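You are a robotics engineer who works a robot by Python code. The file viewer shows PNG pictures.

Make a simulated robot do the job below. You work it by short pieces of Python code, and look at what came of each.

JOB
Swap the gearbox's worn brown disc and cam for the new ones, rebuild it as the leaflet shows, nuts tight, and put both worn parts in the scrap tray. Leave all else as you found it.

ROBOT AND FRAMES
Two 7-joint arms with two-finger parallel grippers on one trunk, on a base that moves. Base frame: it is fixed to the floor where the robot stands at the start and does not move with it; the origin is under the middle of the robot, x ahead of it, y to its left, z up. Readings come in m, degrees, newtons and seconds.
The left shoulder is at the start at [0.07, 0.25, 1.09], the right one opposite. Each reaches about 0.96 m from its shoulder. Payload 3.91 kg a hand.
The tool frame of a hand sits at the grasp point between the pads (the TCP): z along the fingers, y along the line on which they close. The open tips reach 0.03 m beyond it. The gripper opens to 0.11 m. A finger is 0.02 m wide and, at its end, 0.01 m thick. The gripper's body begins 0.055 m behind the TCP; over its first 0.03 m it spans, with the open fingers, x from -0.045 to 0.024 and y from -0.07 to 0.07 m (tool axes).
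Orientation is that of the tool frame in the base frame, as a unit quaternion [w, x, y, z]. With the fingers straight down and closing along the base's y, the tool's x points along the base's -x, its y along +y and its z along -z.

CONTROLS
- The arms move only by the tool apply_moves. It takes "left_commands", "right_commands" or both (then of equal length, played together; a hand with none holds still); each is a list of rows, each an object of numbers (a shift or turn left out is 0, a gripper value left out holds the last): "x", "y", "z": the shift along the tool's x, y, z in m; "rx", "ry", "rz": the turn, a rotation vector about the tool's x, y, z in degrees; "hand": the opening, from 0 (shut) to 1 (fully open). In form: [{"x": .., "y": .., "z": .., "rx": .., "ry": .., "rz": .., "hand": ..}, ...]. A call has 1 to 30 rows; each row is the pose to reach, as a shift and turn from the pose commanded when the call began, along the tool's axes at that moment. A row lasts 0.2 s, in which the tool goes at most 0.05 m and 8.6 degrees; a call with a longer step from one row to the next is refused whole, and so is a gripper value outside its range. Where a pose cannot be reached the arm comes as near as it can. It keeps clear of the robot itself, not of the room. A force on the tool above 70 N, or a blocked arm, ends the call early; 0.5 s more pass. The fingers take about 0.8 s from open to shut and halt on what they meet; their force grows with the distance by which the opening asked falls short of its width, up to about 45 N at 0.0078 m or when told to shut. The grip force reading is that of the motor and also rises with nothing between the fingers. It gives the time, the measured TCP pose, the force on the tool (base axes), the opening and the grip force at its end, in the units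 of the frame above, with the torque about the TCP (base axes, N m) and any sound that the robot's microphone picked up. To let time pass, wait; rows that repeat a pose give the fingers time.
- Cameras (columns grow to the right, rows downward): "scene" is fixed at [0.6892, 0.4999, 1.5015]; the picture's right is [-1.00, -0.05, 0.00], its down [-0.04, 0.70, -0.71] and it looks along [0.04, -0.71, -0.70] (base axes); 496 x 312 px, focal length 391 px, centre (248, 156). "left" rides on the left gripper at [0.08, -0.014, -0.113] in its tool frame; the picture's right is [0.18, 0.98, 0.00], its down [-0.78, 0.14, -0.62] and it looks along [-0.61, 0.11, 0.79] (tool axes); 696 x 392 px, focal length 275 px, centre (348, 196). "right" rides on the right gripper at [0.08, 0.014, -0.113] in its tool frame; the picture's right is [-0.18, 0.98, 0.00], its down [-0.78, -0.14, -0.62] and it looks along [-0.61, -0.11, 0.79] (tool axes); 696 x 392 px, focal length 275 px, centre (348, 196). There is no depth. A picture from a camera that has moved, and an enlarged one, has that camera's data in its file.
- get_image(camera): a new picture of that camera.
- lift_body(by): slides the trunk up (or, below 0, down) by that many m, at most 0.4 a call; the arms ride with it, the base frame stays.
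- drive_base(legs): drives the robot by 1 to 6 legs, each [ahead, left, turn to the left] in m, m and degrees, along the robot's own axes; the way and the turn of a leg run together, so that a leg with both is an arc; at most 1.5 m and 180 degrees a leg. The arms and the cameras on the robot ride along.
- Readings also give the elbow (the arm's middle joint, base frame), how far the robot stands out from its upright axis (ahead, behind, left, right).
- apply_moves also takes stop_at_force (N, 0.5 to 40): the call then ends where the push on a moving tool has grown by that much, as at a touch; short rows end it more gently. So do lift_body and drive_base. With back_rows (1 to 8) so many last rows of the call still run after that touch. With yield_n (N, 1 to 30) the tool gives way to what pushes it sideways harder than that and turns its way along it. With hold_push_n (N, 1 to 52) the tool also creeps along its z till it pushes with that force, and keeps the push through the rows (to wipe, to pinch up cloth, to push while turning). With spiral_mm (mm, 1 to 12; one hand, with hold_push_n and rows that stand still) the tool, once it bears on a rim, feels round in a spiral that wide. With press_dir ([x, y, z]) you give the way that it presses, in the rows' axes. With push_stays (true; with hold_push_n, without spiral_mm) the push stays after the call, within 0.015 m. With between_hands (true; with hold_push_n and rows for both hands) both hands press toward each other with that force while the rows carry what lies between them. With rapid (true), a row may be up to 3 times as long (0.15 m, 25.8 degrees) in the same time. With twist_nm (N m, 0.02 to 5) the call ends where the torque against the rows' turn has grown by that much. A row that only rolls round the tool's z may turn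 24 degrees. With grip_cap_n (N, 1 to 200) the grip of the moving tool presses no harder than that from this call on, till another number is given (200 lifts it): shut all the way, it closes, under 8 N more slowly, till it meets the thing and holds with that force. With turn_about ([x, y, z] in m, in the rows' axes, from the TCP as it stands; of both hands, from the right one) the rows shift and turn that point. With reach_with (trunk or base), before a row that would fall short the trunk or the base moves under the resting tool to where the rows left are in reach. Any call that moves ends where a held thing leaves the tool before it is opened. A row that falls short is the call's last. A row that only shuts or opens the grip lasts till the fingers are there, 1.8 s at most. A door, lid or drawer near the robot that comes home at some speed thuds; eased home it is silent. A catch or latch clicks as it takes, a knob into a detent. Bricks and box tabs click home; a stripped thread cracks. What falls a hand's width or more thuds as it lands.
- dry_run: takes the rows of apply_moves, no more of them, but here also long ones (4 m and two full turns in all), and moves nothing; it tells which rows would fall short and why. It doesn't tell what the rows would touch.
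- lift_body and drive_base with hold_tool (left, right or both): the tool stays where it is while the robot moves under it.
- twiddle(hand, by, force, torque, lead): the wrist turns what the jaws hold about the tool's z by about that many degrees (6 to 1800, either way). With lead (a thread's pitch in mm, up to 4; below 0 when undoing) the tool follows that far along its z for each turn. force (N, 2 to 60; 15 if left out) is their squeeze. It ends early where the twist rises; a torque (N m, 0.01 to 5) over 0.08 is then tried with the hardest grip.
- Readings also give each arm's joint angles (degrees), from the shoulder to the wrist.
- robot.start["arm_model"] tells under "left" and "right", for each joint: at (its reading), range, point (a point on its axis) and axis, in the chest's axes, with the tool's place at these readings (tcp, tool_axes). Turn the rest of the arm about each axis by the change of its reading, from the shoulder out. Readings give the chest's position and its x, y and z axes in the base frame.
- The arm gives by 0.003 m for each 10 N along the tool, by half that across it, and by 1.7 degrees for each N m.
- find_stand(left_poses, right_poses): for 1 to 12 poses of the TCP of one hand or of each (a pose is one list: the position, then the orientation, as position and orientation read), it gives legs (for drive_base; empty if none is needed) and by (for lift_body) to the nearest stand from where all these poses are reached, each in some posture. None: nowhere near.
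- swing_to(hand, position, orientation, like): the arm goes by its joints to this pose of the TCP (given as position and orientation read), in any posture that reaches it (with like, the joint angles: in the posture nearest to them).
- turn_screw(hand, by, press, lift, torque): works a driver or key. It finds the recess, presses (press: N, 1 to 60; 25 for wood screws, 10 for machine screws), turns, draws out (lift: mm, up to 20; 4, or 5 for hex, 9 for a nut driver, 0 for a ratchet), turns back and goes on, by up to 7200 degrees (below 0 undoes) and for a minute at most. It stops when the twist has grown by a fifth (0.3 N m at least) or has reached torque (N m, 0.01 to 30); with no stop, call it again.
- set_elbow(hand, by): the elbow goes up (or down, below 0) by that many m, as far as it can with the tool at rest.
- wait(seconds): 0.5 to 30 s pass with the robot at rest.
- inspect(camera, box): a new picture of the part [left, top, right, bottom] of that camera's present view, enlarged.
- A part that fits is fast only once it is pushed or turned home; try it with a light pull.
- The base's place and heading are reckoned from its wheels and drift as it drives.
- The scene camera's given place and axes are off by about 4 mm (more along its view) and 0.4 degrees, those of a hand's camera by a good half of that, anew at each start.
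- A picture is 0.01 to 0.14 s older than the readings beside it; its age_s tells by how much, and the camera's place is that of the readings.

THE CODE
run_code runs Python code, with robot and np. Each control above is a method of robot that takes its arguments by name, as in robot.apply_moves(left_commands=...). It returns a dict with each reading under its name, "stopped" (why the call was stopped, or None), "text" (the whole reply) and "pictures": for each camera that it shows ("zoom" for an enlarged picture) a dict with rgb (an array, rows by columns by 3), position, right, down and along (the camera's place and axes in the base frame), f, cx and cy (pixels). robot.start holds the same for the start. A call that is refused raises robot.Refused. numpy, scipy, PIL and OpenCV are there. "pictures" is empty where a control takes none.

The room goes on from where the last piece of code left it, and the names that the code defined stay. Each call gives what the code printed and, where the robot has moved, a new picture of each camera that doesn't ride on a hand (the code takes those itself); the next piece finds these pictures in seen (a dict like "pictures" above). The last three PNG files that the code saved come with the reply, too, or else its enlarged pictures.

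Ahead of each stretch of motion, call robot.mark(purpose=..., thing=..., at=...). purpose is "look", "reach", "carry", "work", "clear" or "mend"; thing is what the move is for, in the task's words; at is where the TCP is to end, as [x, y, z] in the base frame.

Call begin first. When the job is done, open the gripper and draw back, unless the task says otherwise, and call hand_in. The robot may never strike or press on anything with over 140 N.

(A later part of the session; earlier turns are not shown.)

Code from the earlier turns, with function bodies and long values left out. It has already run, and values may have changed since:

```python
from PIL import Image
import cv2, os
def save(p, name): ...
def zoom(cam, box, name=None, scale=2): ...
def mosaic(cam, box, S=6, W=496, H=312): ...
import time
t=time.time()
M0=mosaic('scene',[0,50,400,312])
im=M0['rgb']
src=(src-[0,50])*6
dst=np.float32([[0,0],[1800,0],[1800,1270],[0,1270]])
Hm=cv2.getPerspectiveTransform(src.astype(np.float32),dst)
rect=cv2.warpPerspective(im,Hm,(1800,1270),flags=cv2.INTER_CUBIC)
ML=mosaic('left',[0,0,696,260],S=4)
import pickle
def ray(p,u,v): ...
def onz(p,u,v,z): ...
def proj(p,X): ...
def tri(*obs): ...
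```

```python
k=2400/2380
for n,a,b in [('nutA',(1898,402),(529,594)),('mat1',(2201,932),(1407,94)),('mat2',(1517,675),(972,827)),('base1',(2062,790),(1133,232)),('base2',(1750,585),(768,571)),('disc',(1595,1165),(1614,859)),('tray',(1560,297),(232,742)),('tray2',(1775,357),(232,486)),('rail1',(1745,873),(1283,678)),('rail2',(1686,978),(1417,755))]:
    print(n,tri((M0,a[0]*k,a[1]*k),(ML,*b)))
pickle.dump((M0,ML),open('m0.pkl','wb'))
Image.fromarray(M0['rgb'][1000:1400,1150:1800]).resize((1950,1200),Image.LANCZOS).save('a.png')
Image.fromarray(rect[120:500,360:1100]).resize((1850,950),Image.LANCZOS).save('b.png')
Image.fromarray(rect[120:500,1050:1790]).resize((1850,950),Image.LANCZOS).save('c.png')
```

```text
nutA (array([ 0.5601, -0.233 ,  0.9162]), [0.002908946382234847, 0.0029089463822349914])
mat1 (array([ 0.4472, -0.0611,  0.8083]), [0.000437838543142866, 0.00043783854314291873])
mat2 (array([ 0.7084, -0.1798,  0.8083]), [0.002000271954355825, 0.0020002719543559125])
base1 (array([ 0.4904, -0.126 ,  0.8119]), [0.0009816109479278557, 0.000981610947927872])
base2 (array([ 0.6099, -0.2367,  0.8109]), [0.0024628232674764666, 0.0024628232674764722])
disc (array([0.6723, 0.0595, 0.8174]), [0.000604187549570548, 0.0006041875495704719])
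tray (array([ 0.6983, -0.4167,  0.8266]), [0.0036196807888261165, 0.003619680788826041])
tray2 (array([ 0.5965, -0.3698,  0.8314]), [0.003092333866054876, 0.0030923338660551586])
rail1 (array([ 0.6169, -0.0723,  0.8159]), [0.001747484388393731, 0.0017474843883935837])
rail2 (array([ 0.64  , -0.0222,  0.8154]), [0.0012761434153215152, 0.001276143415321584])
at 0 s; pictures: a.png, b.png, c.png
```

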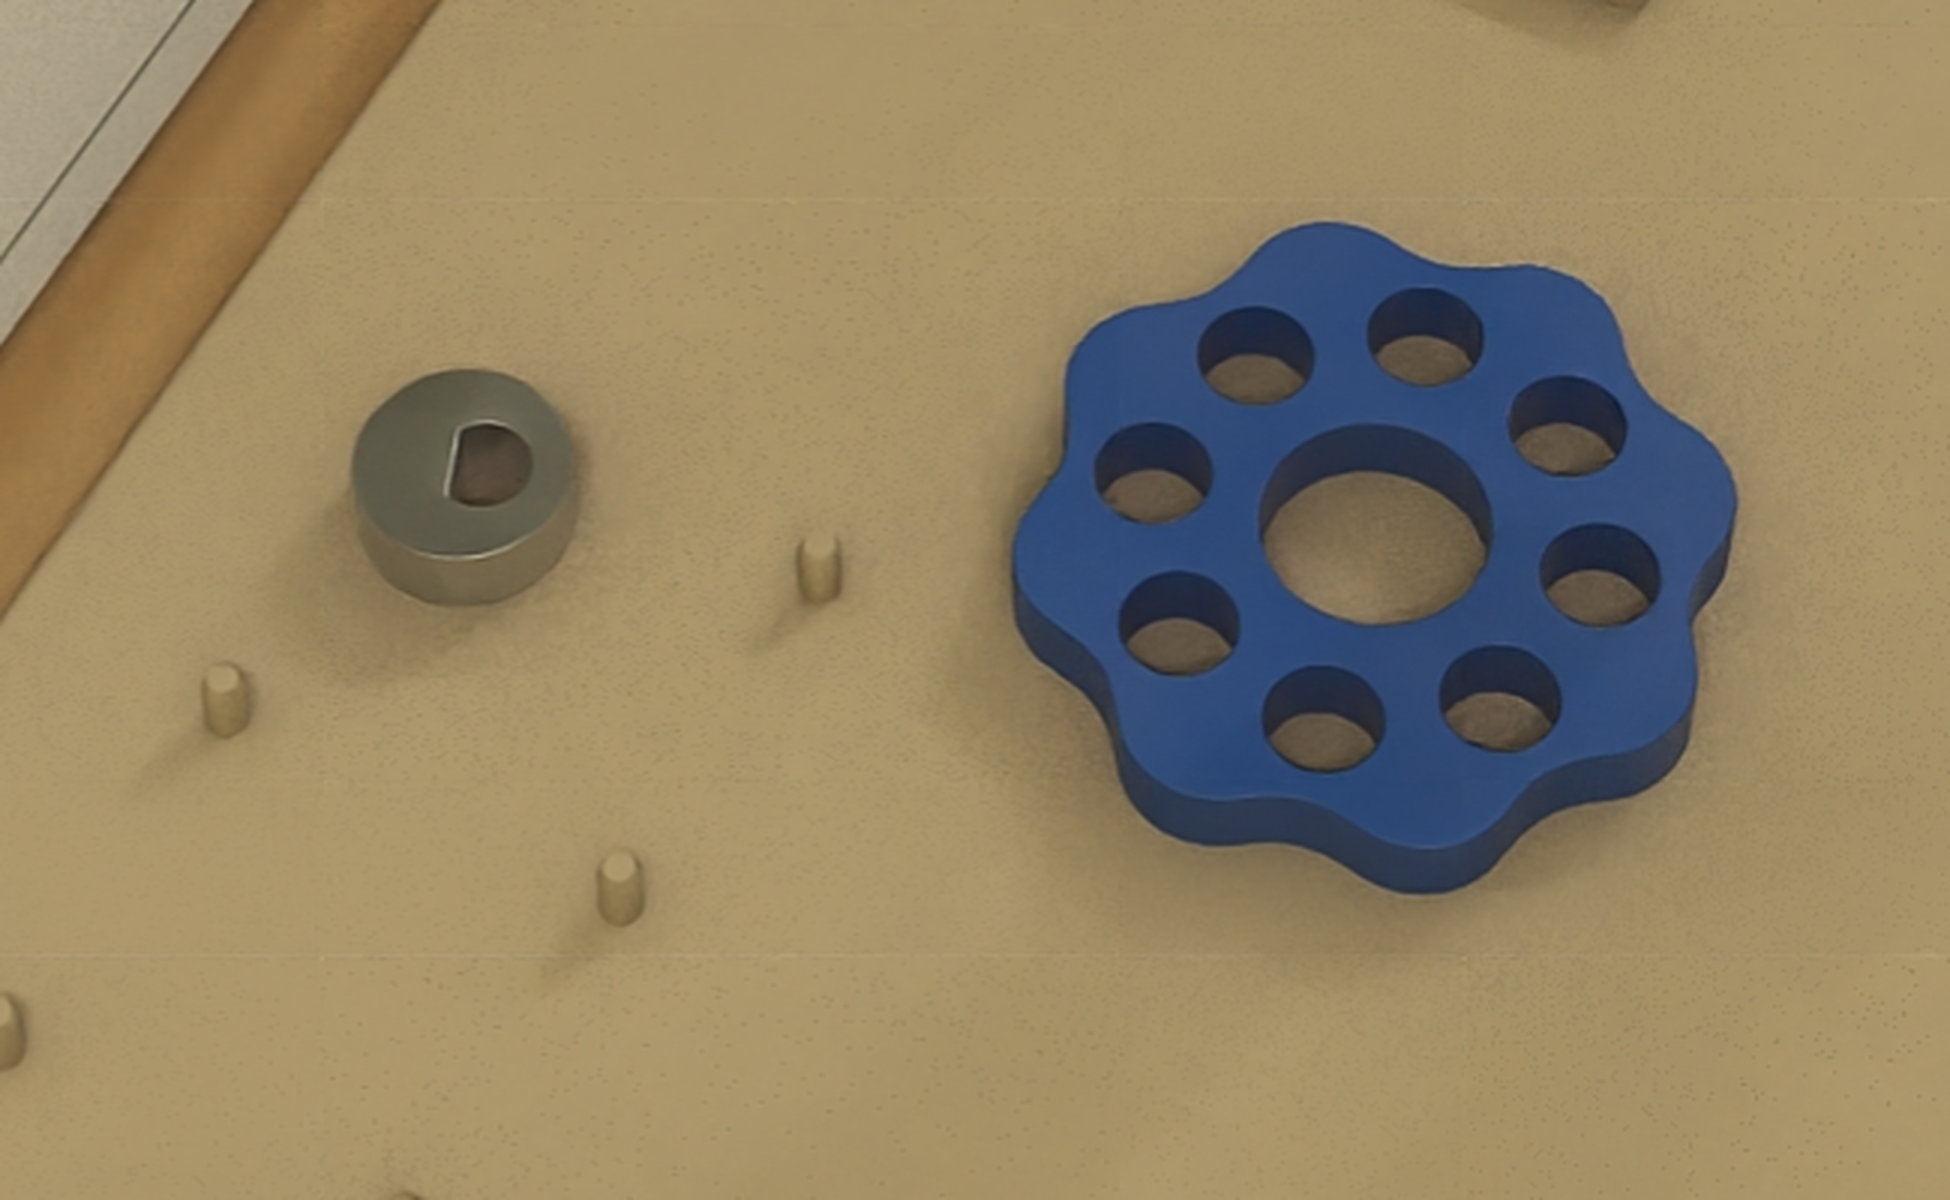

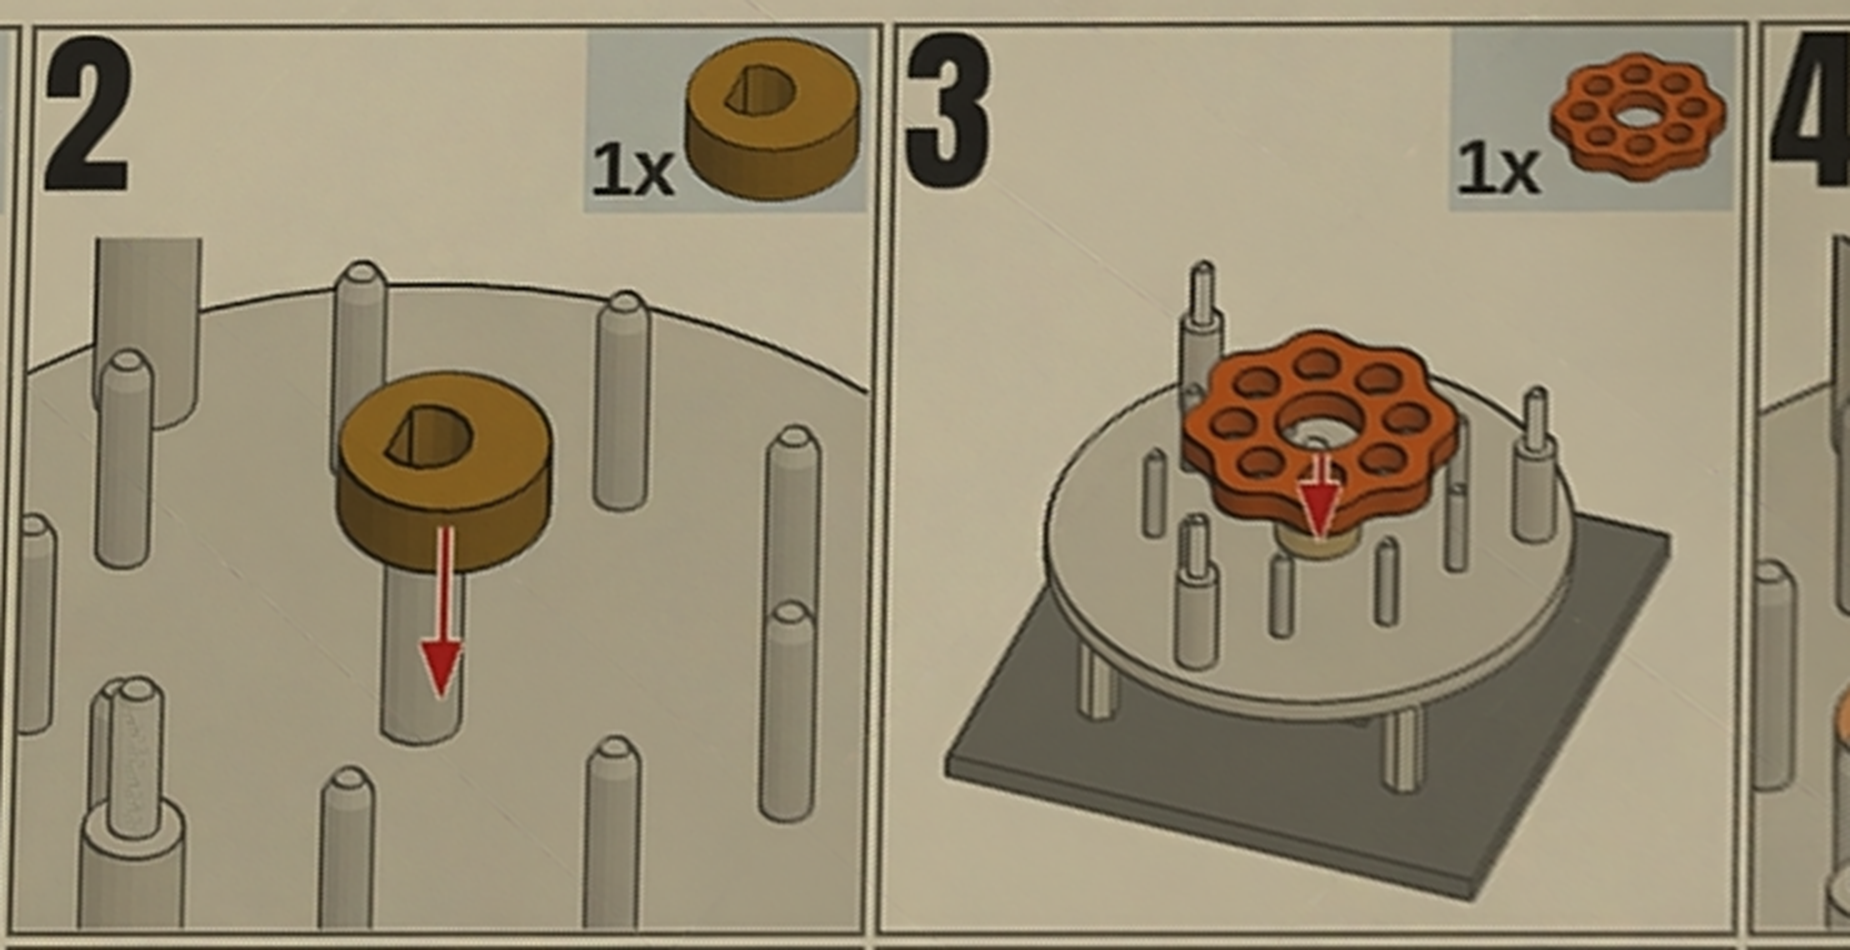

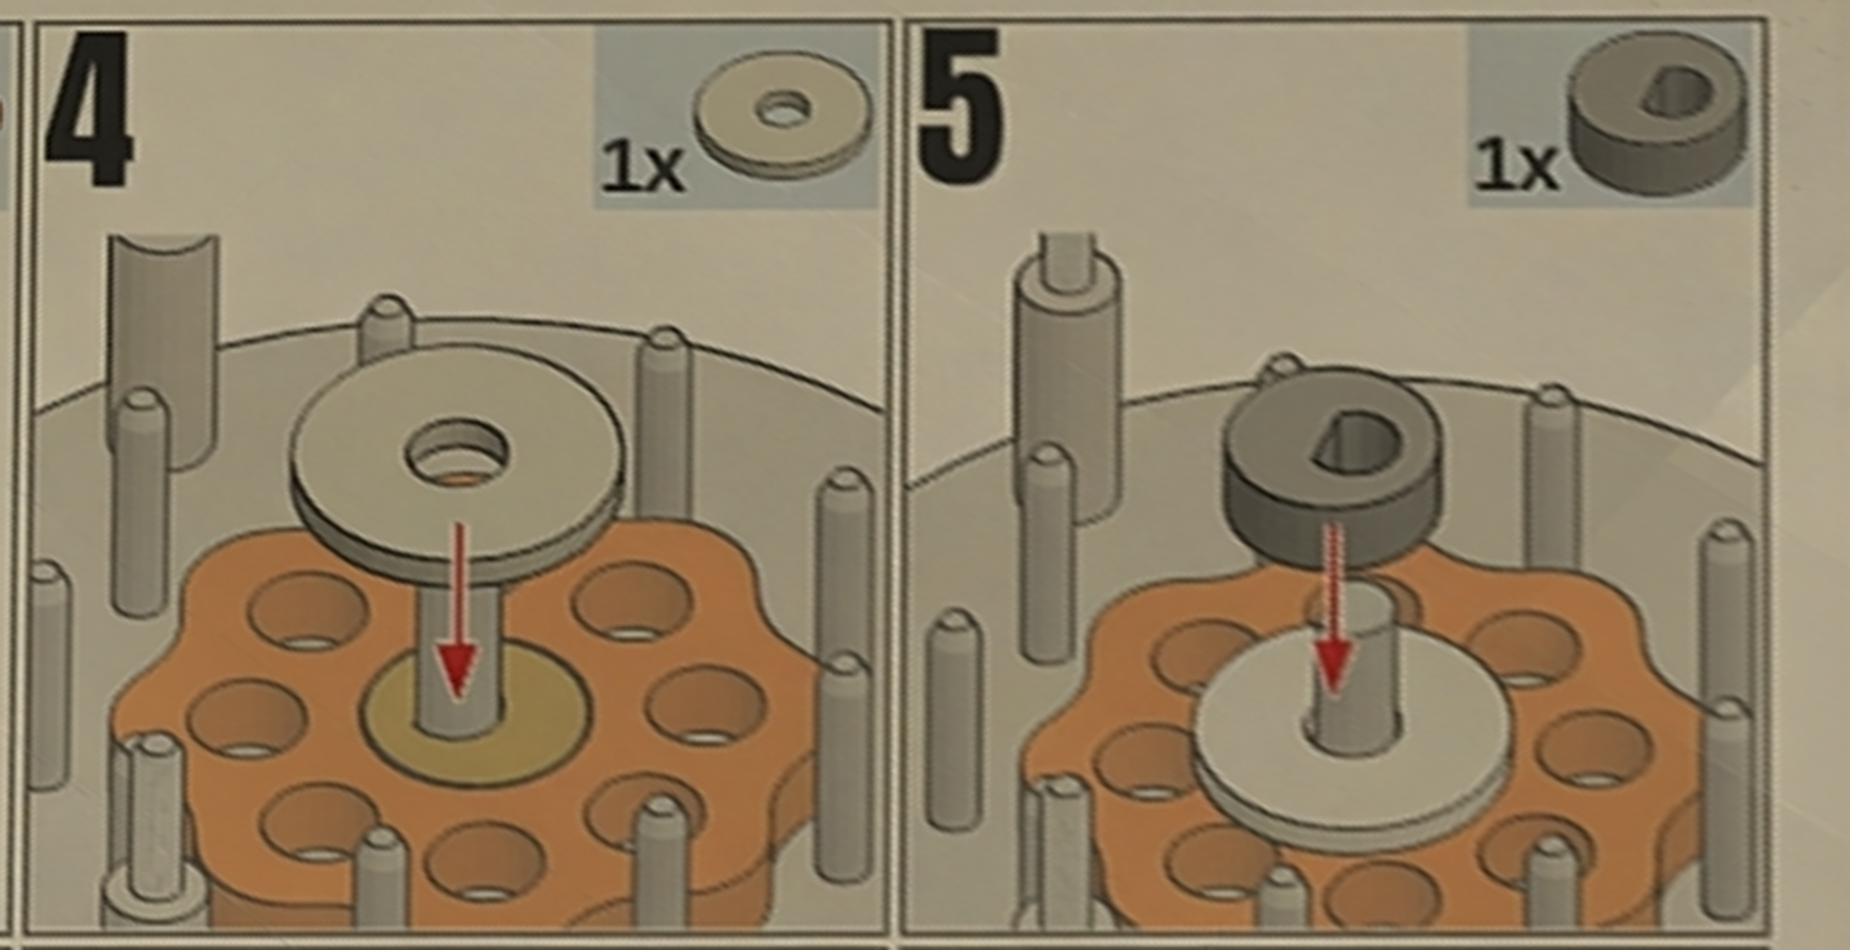

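```python
def ortho(p,c,half,z,res=0.0002,grid=0.01,name=None,marks=()):
    # top-down: image up = +x, image left = +y
    hx,hy=(half,half) if np.isscalar(half) else half
    xs=np.arange(c[0]+hx,c[0]-hx,-res); ys=np.arange(c[1]+hy,c[1]-hy,-res)
    Y,X=np.meshgrid(ys,xs)
    uv=proj(p,np.stack([X,Y,np.full_like(X,z)],-1)).astype(np.float32)
    im=cv2.remap(np.ascontiguousarray(p['rgb']).astype(np.uint8),uv[...,0],uv[...,1],cv2.INTER_CUBIC)
    raw=im.copy()
    if grid:
        for gx in np.arange(np.ceil((c[0]-hx)/grid),np.floor((c[0]+hx)/grid)+1)*grid:
            r=int(round((c[0]+hx-gx)/res)); cv2.line(im,(0,r),(12,r),(255,255,255),1); cv2.putText(im,'%.3f'%gx,(14,r+4),0,0.4,(255,255,255),1)
            for gy in np.arange(np.ceil((c[1]-hy)/grid),np.floor((c[1]+hy)/grid)+1)*grid:
                cc=int(round((c[1]+hy-gy)/res)); cv2.drawMarker(im,(cc,r),(0,255,255),cv2.MARKER_CROSS,5,1)
        for gy in np.arange(np.ceil((c[1]-hy)/grid),np.floor((c[1]+hy)/grid)+1)*grid:
            cc=int(round((c[1]+hy-gy)/res)); cv2.putText(im,'%.3f'%gy,(cc-22,14),0,0.4,(255,255,255),1)
    for m in marks:
        cv2.circle(im,(int(round((c[1]+hy-m[1])/res*16)),int(round((c[0]+hx-m[0])/res*16))),int(round(m[2]/res*16)),(0,255,0),1,cv2.LINE_AA,4)
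    if name: Image.fromarray(im).save(name)
    return raw
ortho(M0,(0.68,-0.04),(0.32,0.46),0.808,res=0.0005,grid=0.05,name='a.png')
ortho(ML,(0.5,-0.23),0.11,0.899,res=0.0002,grid=0.02,name='b.png')
ortho(M0,(0.5,-0.23),0.11,0.899,res=0.0002,grid=0.02,name='c.png');
```

```text
at 0 s; pictures: a.png, b.png, c.png
```

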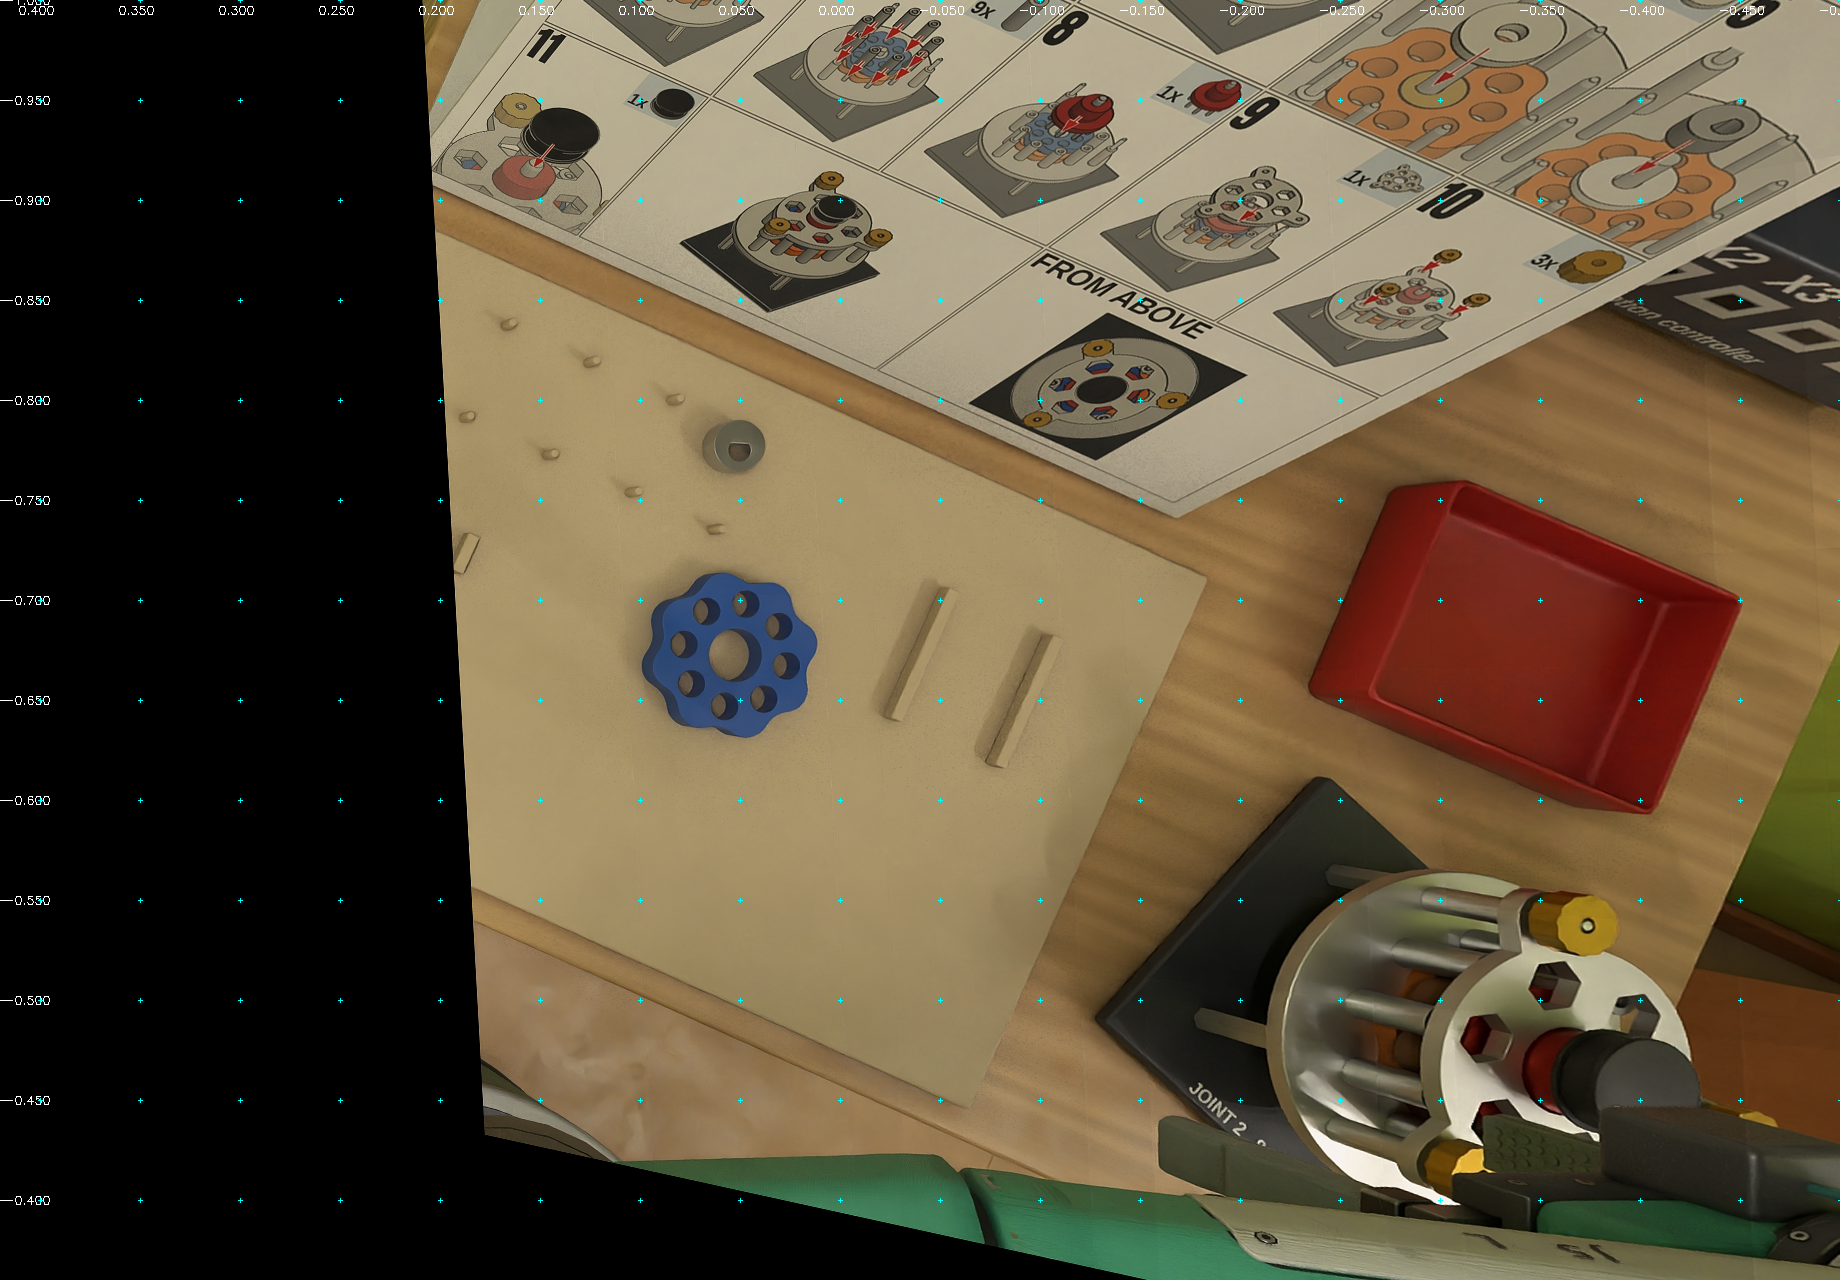

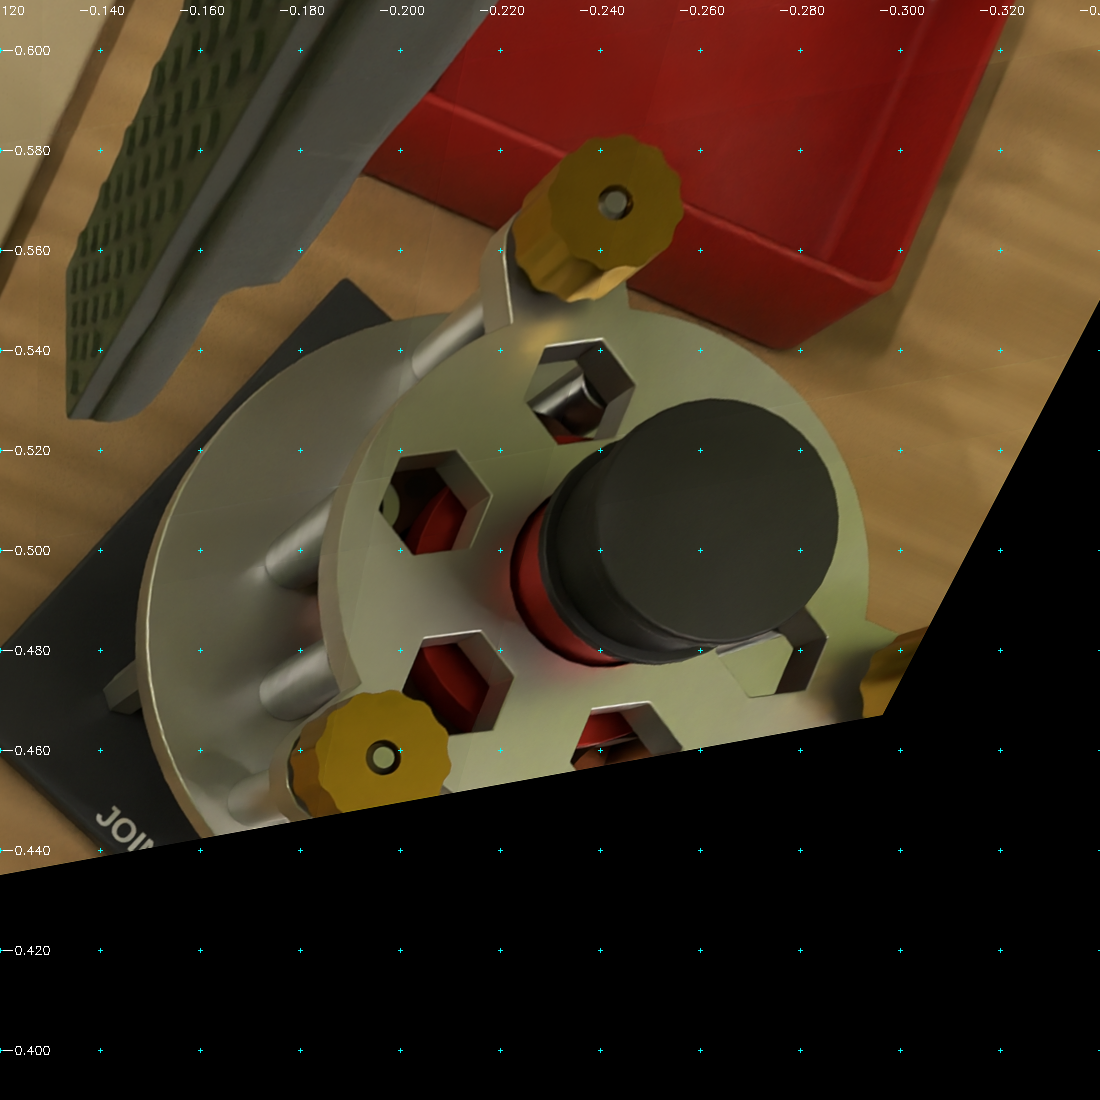

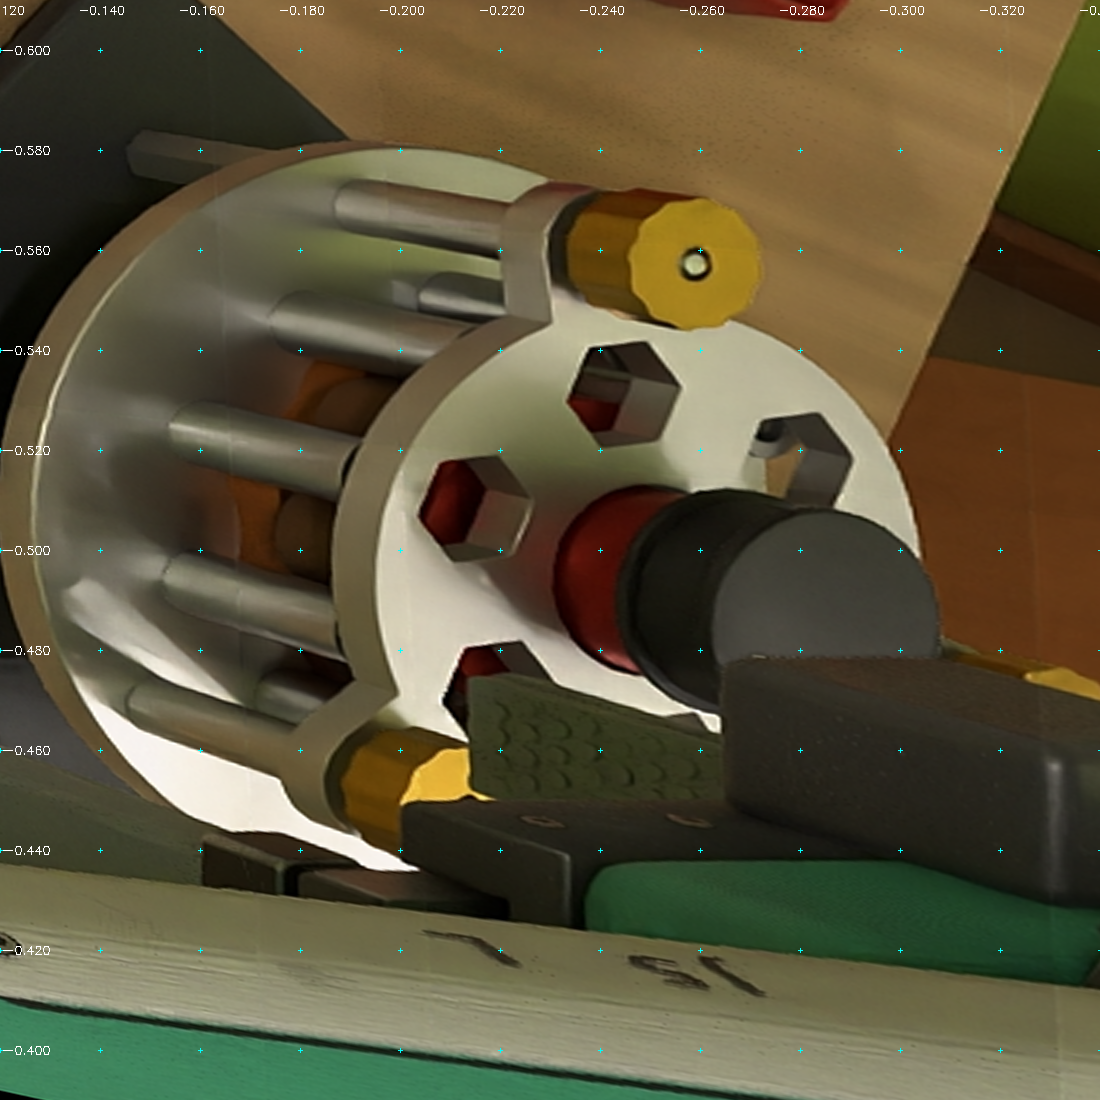

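```python
from scipy.spatial.transform import Rotation as Rot, Slerp
from scipy.optimize import least_squares
R0=np.diag([-1.,1.,-1.])
def Rz(a): return Rot.from_euler('z',a,degrees=True).as_matrix()
def Ry(psi): return Rz(psi)@R0
def q2R(q): return Rot.from_quat([q[1],q[2],q[3],q[0]]).as_matrix()
def R2q(R): q=Rot.from_matrix(R).as_quat(); return [q[3],q[0],q[1],q[2]]
ST=dict(robot.start)
def upd(r):
    for k_,v in r.items():
        if k_ not in('pictures',): ST[k_]=v
    return r
def pose(h): return np.array(ST[h+'_position'],float), q2R(ST[h+'_orientation'])
def yaw(h):
    R=pose(h)[1]@R0.T; return np.degrees(np.arctan2(R[1,0]-R[0,1],R[0,0]+R[1,1]))
def tilt(h):
    R=pose(h)[1]; return np.degrees(-R[:2,2])
def rep(r,h='left'):
    print('t',r.get('t'),'stop',r.get('stopped'),'| p',np.array(r[h+'_position']),'yaw %.2f'%yaw(h),'tilt',tilt(h).round(2),'F',r[h+'_force'],'T',r[h+'_ft_torque'],'open',r[h+'_opening'],'gf',r[h+'_grip_force'])
    extra=[l for l in r['text'].split('\n') if not any(l.startswith(s) for s in('t:','left_','right_','trunk travel','robot x','stands out','chest'))]
    if extra: print('   ',' / '.join(extra))
def plan(h,wps,v=0.04,w=7.0,blend=0.03,hold=0,start=None,vend=None):
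    # wps: list of (pos, yaw or R or None, opening in m or None)
    p0,Rs=pose(h) if start is None else start
    P=[p0];RR=[Rs];G=[None]
    for wp in wps:
        P.append(np.array(wp[0],float) if wp[0] is not None else P[-1])
        a=wp[1] if len(wp)>1 else None
        RR.append(RR[-1] if a is None else (Ry(a) if np.isscalar(a) else a))
        G.append(wp[2] if len(wp)>2 else None)
    g0=ST[h+'_opening']; Gv=[g0]
    for g in G[1:]: Gv.append(Gv[-1] if g is None else g)
    anyg=[any(g is not None for g in G[:i+1]) for i in range(len(G))]
    n=len(P)-1; N=200
    u=np.linspace(0,n,n*N+1); P=np.array(P)
    pos=np.stack([np.interp(u,np.arange(n+1),P[:,i]) for i in range(3)],-1)
    L=np.linalg.norm(np.diff(P,axis=0),axis=1)
    for i in range(1,n):
        if L[i-1]<1e-6 or L[i]<1e-6: continue
        b=min(blend,L[i-1]*0.5,L[i]*0.5)
        i0=int(round((i-b/L[i-1])*N)); i1=int(round((i+b/L[i])*N))
        if i1-i0<3: continue
        t=np.interp(np.arange(i0,i1+1),[i0,i*N,i1],[0,.5,1])[:,None]
        pos[i0:i1+1]=(1-t)**2*pos[i0]+2*t*(1-t)*P[i]+t**2*pos[i1]
    rots=Slerp(np.arange(n+1),Rot.from_matrix(np.array(RR)))(u)
    ds=np.maximum(np.linalg.norm(np.diff(pos,axis=0),axis=1)/v,np.degrees((rots[:-1].inv()*rots[1:]).magnitude())/w)
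    s=np.r_[0,np.cumsum(ds+1e-9)]; S_=s[-1]
    ta=min(2.0,max(S_,1e-3)**0.5*1.2); nrow=max(1,int(np.ceil(S_+ta)))
    tt=np.linspace(0,nrow,nrow*50+1); vel=np.minimum(1,np.minimum(tt,nrow-tt)/ta+1e-6); cs=np.r_[0,np.cumsum((vel[1:]+vel[:-1])/2)]; cs=cs/cs[-1]*S_
    rows=[]
    for kk in range(1,nrow+1):
        uu=np.interp(cs[kk*50],s,u); uu=min(uu,n)
        p=np.array([np.interp(uu,u,pos[:,i]) for i in range(3)])
        Rm=Slerp(np.arange(n+1),Rot.from_matrix(np.array(RR)))(uu).as_matrix()
        d=Rs.T@(p-p0); rv=Rot.from_matrix(Rs.T@Rm).as_rotvec(degrees=True)
        row=dict(x=d[0],y=d[1],z=d[2],rx=rv[0],ry=rv[1],rz=rv[2])
        if anyg[min(n,int(np.ceil(uu-1e-9)))]: row['hand']=float(np.clip(np.interp(uu,np.arange(n+1),Gv)/0.11,0,1))
        rows.append({a:float(b) for a,b in row.items()})
    return rows+[dict(rows[-1])]*hold
def go(h,wps,v=0.04,w=7.0,blend=0.03,hold=0,**kw):
    rows=plan(h,wps,v,w,blend,hold)
    r=upd(robot.apply_moves(**{h+'_commands':rows},**kw)); rep(r,h); return r
def dry(h,wps,**kw):
    r=robot.dry_run(**{h+'_commands':plan(h,wps,**kw)}); print(r['text'])
print([k_ for k_ in robot.start])
dry('left',[((0.495,-0.245,1.0),-30),((0.495,-0.245,0.91),-30)])
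dry('left',[((0.47,-0.305,0.95),-30),((0.47,-0.305,0.92),-30)])
dry('left',[((0.777,0.055,0.95),-30),((0.777,0.055,0.84),-30)])
dry('left',[((0.80,0.085,0.95),-30),((0.80,0.085,0.85),-30)])
dry('left',[((0.675,-0.30,0.95),-30),((0.675,-0.30,0.84),-30)])
```

```text
['stopped', 'text', 't', 'left_position', 'left_orientation', 'left_force', 'left_ft_torque', 'left_opening', 'left_grip_force', 'left_joint angles', 'left_elbow', 'right_position', 'right_orientation', 'right_force', 'right_ft_torque', 'right_opening', 'right_grip_force', 'right_joint angles', 'right_elbow', 'trunk travel left (down, up)', 'robot x, y, heading', 'stands out', 'chest position', 'chest axes', 'pictures', 'arm_model']
every row is in reach
left hand would fall short: row 9, 10 (row 9: joint 2 at its end (1 is at the shoulder); short by 0.021 m and 1.0 degrees; no clear posture reaches the last pose from here; it does with the base -0.071 m ahead and -0.071 to the left; it does with the tool turned by [-13.0, 7.0, 0.0] degrees about the base axes; with reach_with the robot looks for a place from which the rows are in reach)
every row is in reach
every row is in reach
left hand would fall short: row 8, 9, 10, 11, 12, 13 (row 8: joint 2 at its end (1 is at the shoulder); short by 0.03 m and 3.0 degrees; no clear posture reaches the last pose from here; it does with the base 0.0 m ahead and -0.2 to the left; with reach_with the robot looks for a place from which the rows are in reach)
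at 0 s; pictures: scene
```

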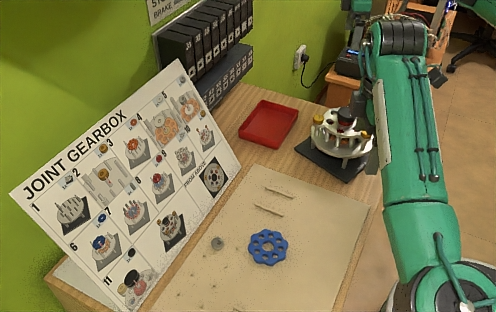

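```python
tg={'knob':(0.495,-0.245,0.91),'nutC':(0.47,-0.305,0.92),'nutB':(0.45,-0.19,0.92),'tray':(0.675,-0.32,0.84),'mat1':(0.52,-0.05,0.84),'mat2':(0.56,0.05,0.84),'rails':(0.66,-0.07,0.845),'disc':(0.672,0.06,0.84),'cam':(0.777,0.055,0.84),'peg1':(0.735,0.065,0.85),'peg2':(0.754,0.105,0.85)}
for n,t in tg.items():
    print(n,end=': '); dry('right',[((t[0],t[1],0.98),0),(t,0)])
Q=R2q(Ry(0))
print(robot.find_stand(right_poses=[list(t)+Q for t in tg.values()]+[[0.8,0.085,0.85]+Q])['text'])
print(robot.find_stand(left_poses=[list(t)+Q for t in tg.values()]+[[0.8,0.085,0.85]+Q])['text'])
```

```text
knob: every row is in reach
nutC: every row is in reach
nutB: every row is in reach
tray: every row is in reach
mat1: right hand would fall short: row 13, 14, 15, 16, 17, 18, 19 (row 13: the arm would meet the other arm; short by 0.038 m and 0.0 degrees; the last pose is in reach with the trunk moved by 0.1 m; with reach_with the robot looks for a place from which the rows are in reach)
mat2: right hand would fall short: row 12, 13, 14, 15, 16, 17, 18, 19, 20, 21 (row 12: the arm would meet the other arm; short by 0.015 m and 0.0 degrees; the last pose is in reach with the trunk moved by 0.1 m; with reach_with the robot looks for a place from which the rows are in reach)
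rails: every row is in reach
disc: every row is in reach
cam: right hand would fall short: row 19, 20, 21, 22, 23 (row 19: the arm would meet the other arm; short by 0.024 m and 0.0 degrees; no clear posture reaches the last pose from here; it does with the base 0.1 m ahead and 0.0 to the left; it does with the tool turned by [21.0, -21.0, 0.0] degrees about the base axes; with reach_with the robot looks for a place from which the rows are in reach)
peg1: right hand would fall short: row 20, 21, 22, 23 (row 20: the arm would meet the other arm; short by 0.019 m and 0.0 degrees; the last pose is in reach with the trunk moved by 0.05 m; with reach_with the robot looks for a place from which the rows are in reach)
peg2: right hand would fall short: row 19, 20, 21, 22, 23, 24 (row 19: the arm would meet the other arm; short by 0.007 m and 0.0 degrees; no clear posture reaches the last pose from here; it does with the base 0.071 m ahead and 0.071 to the left; it does with the tool turned by [21.0, -21.0, 0.0] degrees about the base axes; with reach_with the robot looks for a place from which the rows are in reach)
legs: [[0.15, 0.225, 0.0]]
by: 0.1
legs: [[0.075, -0.075, 0.0], [0.0, 0.0, -30.0]]
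by: 0.0
at 0 s; pictures: scene
```

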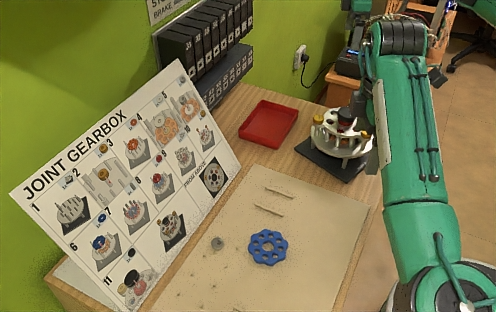

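```python
L0=robot.get_image(camera='left')['pictures']['left']
R0p=robot.get_image(camera='right')['pictures']['right']
zoom('left',[420,0,696,392],'a.png')
ortho(L0,(0.5,0.4),(0.6,0.8),0.0,res=0.0015,grid=0.1,name='b.png')
MR=mosaic('right',[440,0,696,330],S=4); save(MR,'c.png')
for uv in [(1465+900,845),(1446+900,862),(1212+900,1007),(1280+900,652),(1410+900,765)]:
    print(onz(ML,*uv,0.805),onz(ML,*uv,0))
```

```text
[0.6239 0.3475 0.805 ] [1.149  1.4074 0.    ]
[0.633  0.3465 0.805 ] [1.1812 1.4038 0.    ]
[0.7269 0.3057 0.805 ] [1.5128 1.2597 0.    ]
[0.5585 0.2245 0.805 ] [0.9182 0.9729 0.    ]
[0.5932 0.3002 0.805 ] [1.0408 1.2404 0.    ]
at 0 s; pictures: a.png, b.png, c.png
```

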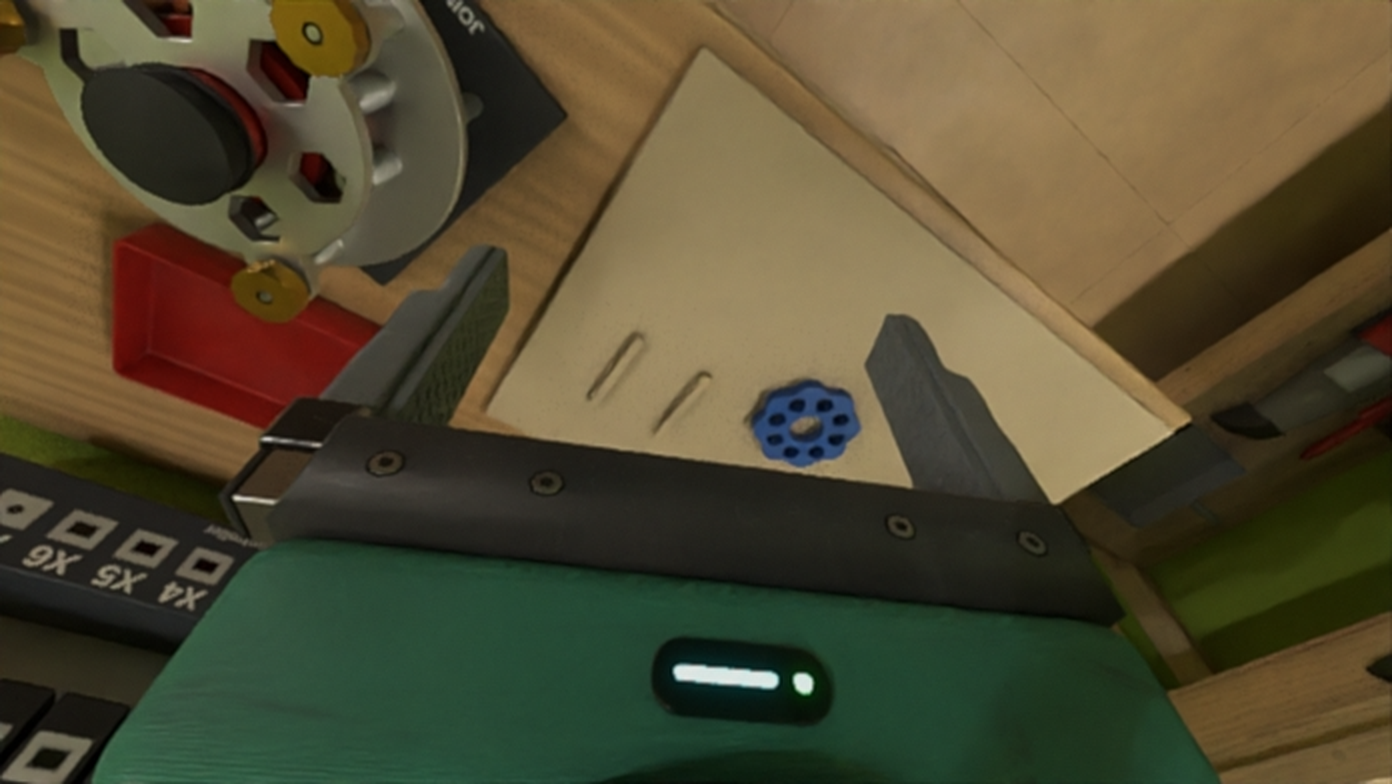

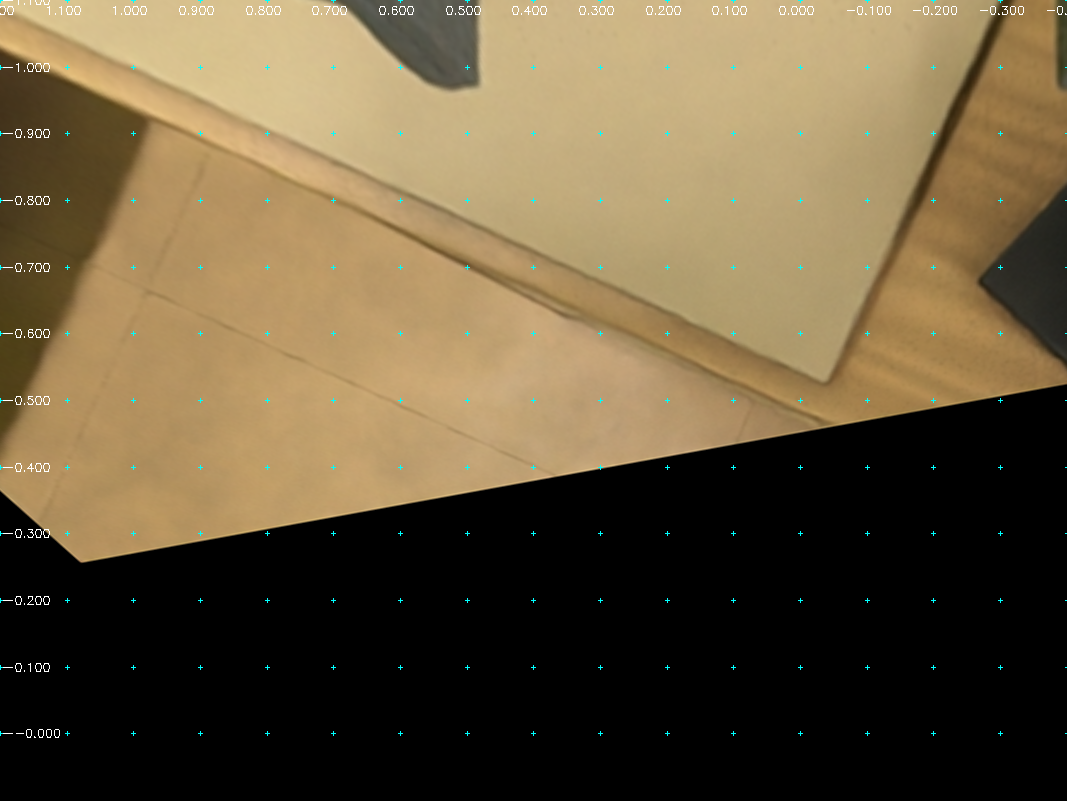

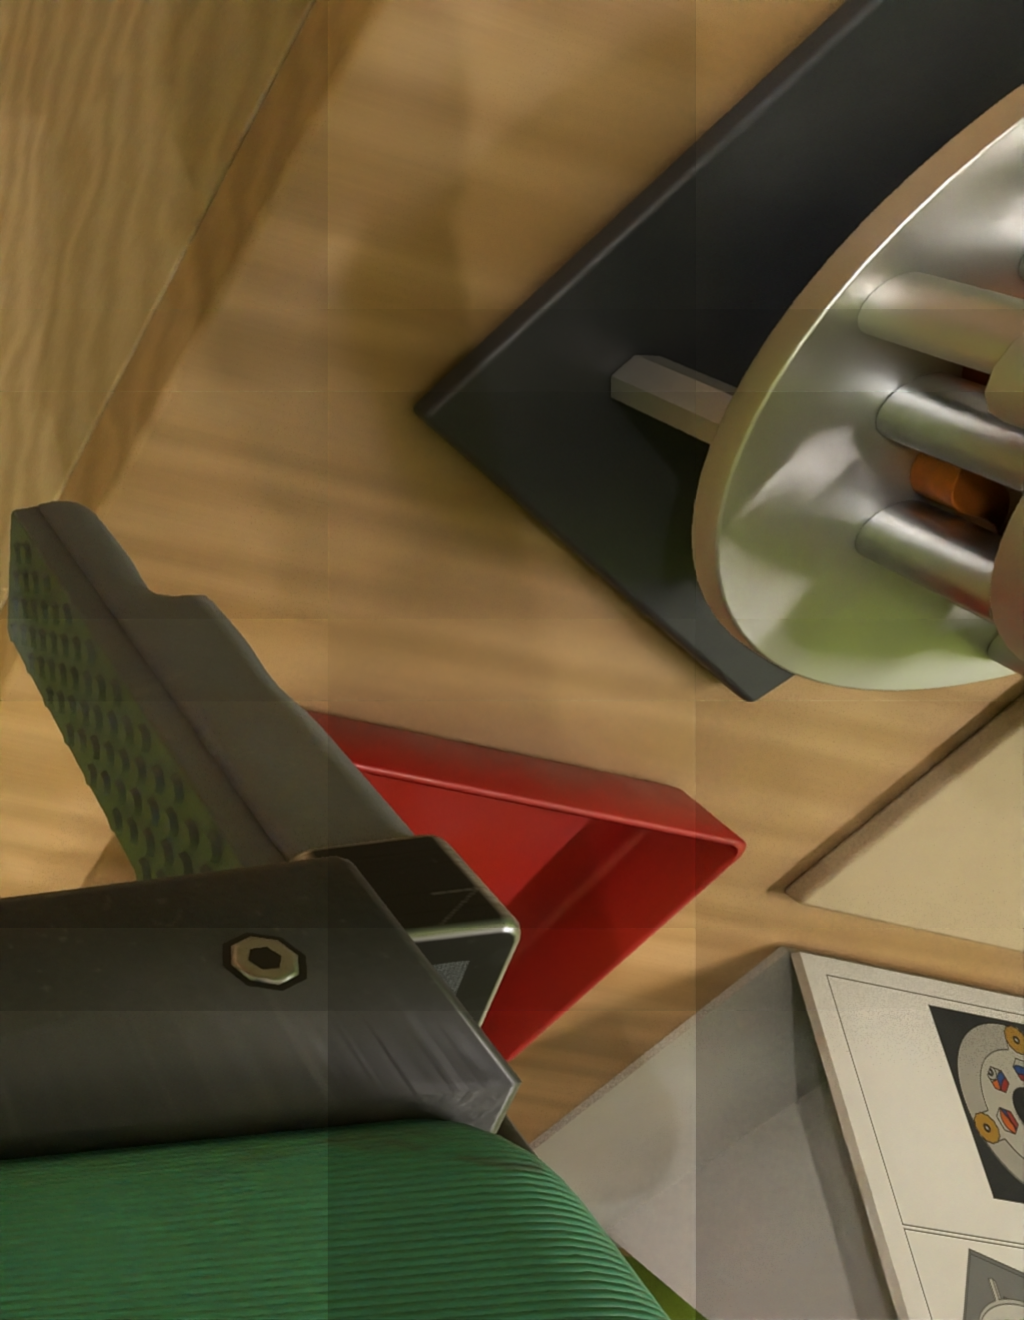

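```python
robot.mark(purpose='clear',thing='left hand, out of the way of the work',at=[0.40,0.27,1.0])
go('left',[((0.40,0.27,1.0),0)])
robot.mark(purpose='reach',thing='black cap of the gearbox',at=[0.52,-0.388,1.058])
r=upd(robot.lift_body(by=0.08)); rep(r,'right')
r=upd(robot.drive_base(legs=[[0.07,0.17,0]])); print(r['text'])
```

```text
t 3.2 stop None | p [0.4021 0.2707 1.0011] yaw -0.11 tilt [0.11 0.11] F [0.2, -0.4, -0.1] T [0.04, -0.02, 0.0] open 0.1101 gf 0.0
    left joints allow a turn about the tool's z of: [240.0, -100.0]
t 4.8 stop None | p [ 0.4501 -0.5577  1.0574] yaw 0.00 tilt [ 0.23 -0.  ] F [-0.7, 0.8, -0.2] T [0.04, 0.02, 0.0] open 0.1099 gf 0.2
t: 6.7
left_position: [0.4728, 0.4427, 1.0797]
left_orientation: [0.0, 0.003, 1.0, -0.001]
left_force: [-0.2, -0.8, -0.1]
left_ft_torque: [-0.03, 0.01, -0.03]
left_opening: 0.1101
left_grip_force: 0.0
left_joint angles: [95.0, 65.0, -76.3, 133.3, 104.1, -101.5, 69.9]
left_elbow: [0.3297, 0.7742, 1.1915]
right_position: [0.5184, -0.3853, 1.0593]
right_orientation: [-0.002, 0.002, 1.0, 0.0]
right_force: [-0.2, 0.0, -0.5]
right_ft_torque: [-0.01, -0.01, -0.02]
right_opening: 0.1099
right_grip_force: 0.1
right_joint angles: [24.3, 84.9, -8.5, 106.7, 90.1, -106.5, 18.1]
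right_elbow: [0.1709, -0.4756, 1.1455]
trunk travel left (down, up): [-0.606, 0.334]
robot x, y, heading: [0.0694, 0.1744, -0.1]
stands out: [0.5, 0.29, 0.677, 0.717]
chest position: [0.0743, 0.1734, 1.1715]
chest axes: [[1.0, -0.0049, -0.0029], [0.0049, 1.0, -0.0002], [0.0029, 0.0002, 1.0]]
at 7 s; pictures: scene
```

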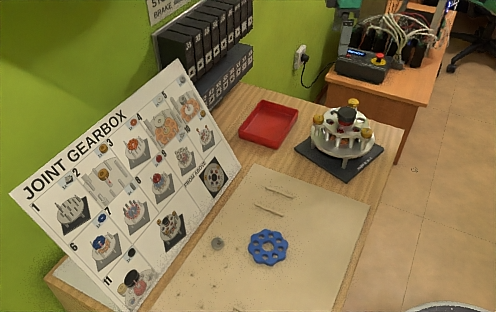

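```python
PICS={}
def tag(p,h='right'):
    p=dict(p); p['tcp'],p['R']=pose(h); p['open']=ST[h+'_opening']; return p
def shot(name,box=None,S=4,cam='right',show=True,fn=None):
    if box is None: box=[0,0,696,280]
    p=tag(mosaic(cam,box,S=S)); PICS[name]=p
    if show: save(p,fn or name+'.png')
    return p
MS1=mosaic('scene',[280,90,400,195]); PICS['s1']=MS1
Image.fromarray(MS1['rgb']).resize((1440,1260),Image.LANCZOS).save('s1.png')
p=shot('r1',[348,0,696,262],S=4)
r=robot.get_image(camera='right'); print(r['text']); save(r['pictures']['right'],'r.png')
print({k_:v for k_,v in p.items() if k_!='rgb'})
```

```text
taken
{'position': array([ 0.4401, -0.37  ,  1.173 ]), 'right': array([ 0.1827,  0.9832, -0.0007]), 'down': array([ 0.7764, -0.1438,  0.6137]), 'along': array([ 0.6032, -0.1127, -0.7896]), 'f': 1098.8, 'cx': 0.0, 'cy': 784.0, 'age_s': 0.105, 'tcp': array([ 0.5184, -0.3853,  1.0593]), 'R': array([[-1.   ,  0.004, -0.004],
       [ 0.004,  1.   ,  0.   ],
       [ 0.004, -0.   , -1.   ]]), 'open': 0.1099}
at 7 s; pictures: s1.png, r1.png, r.png
```

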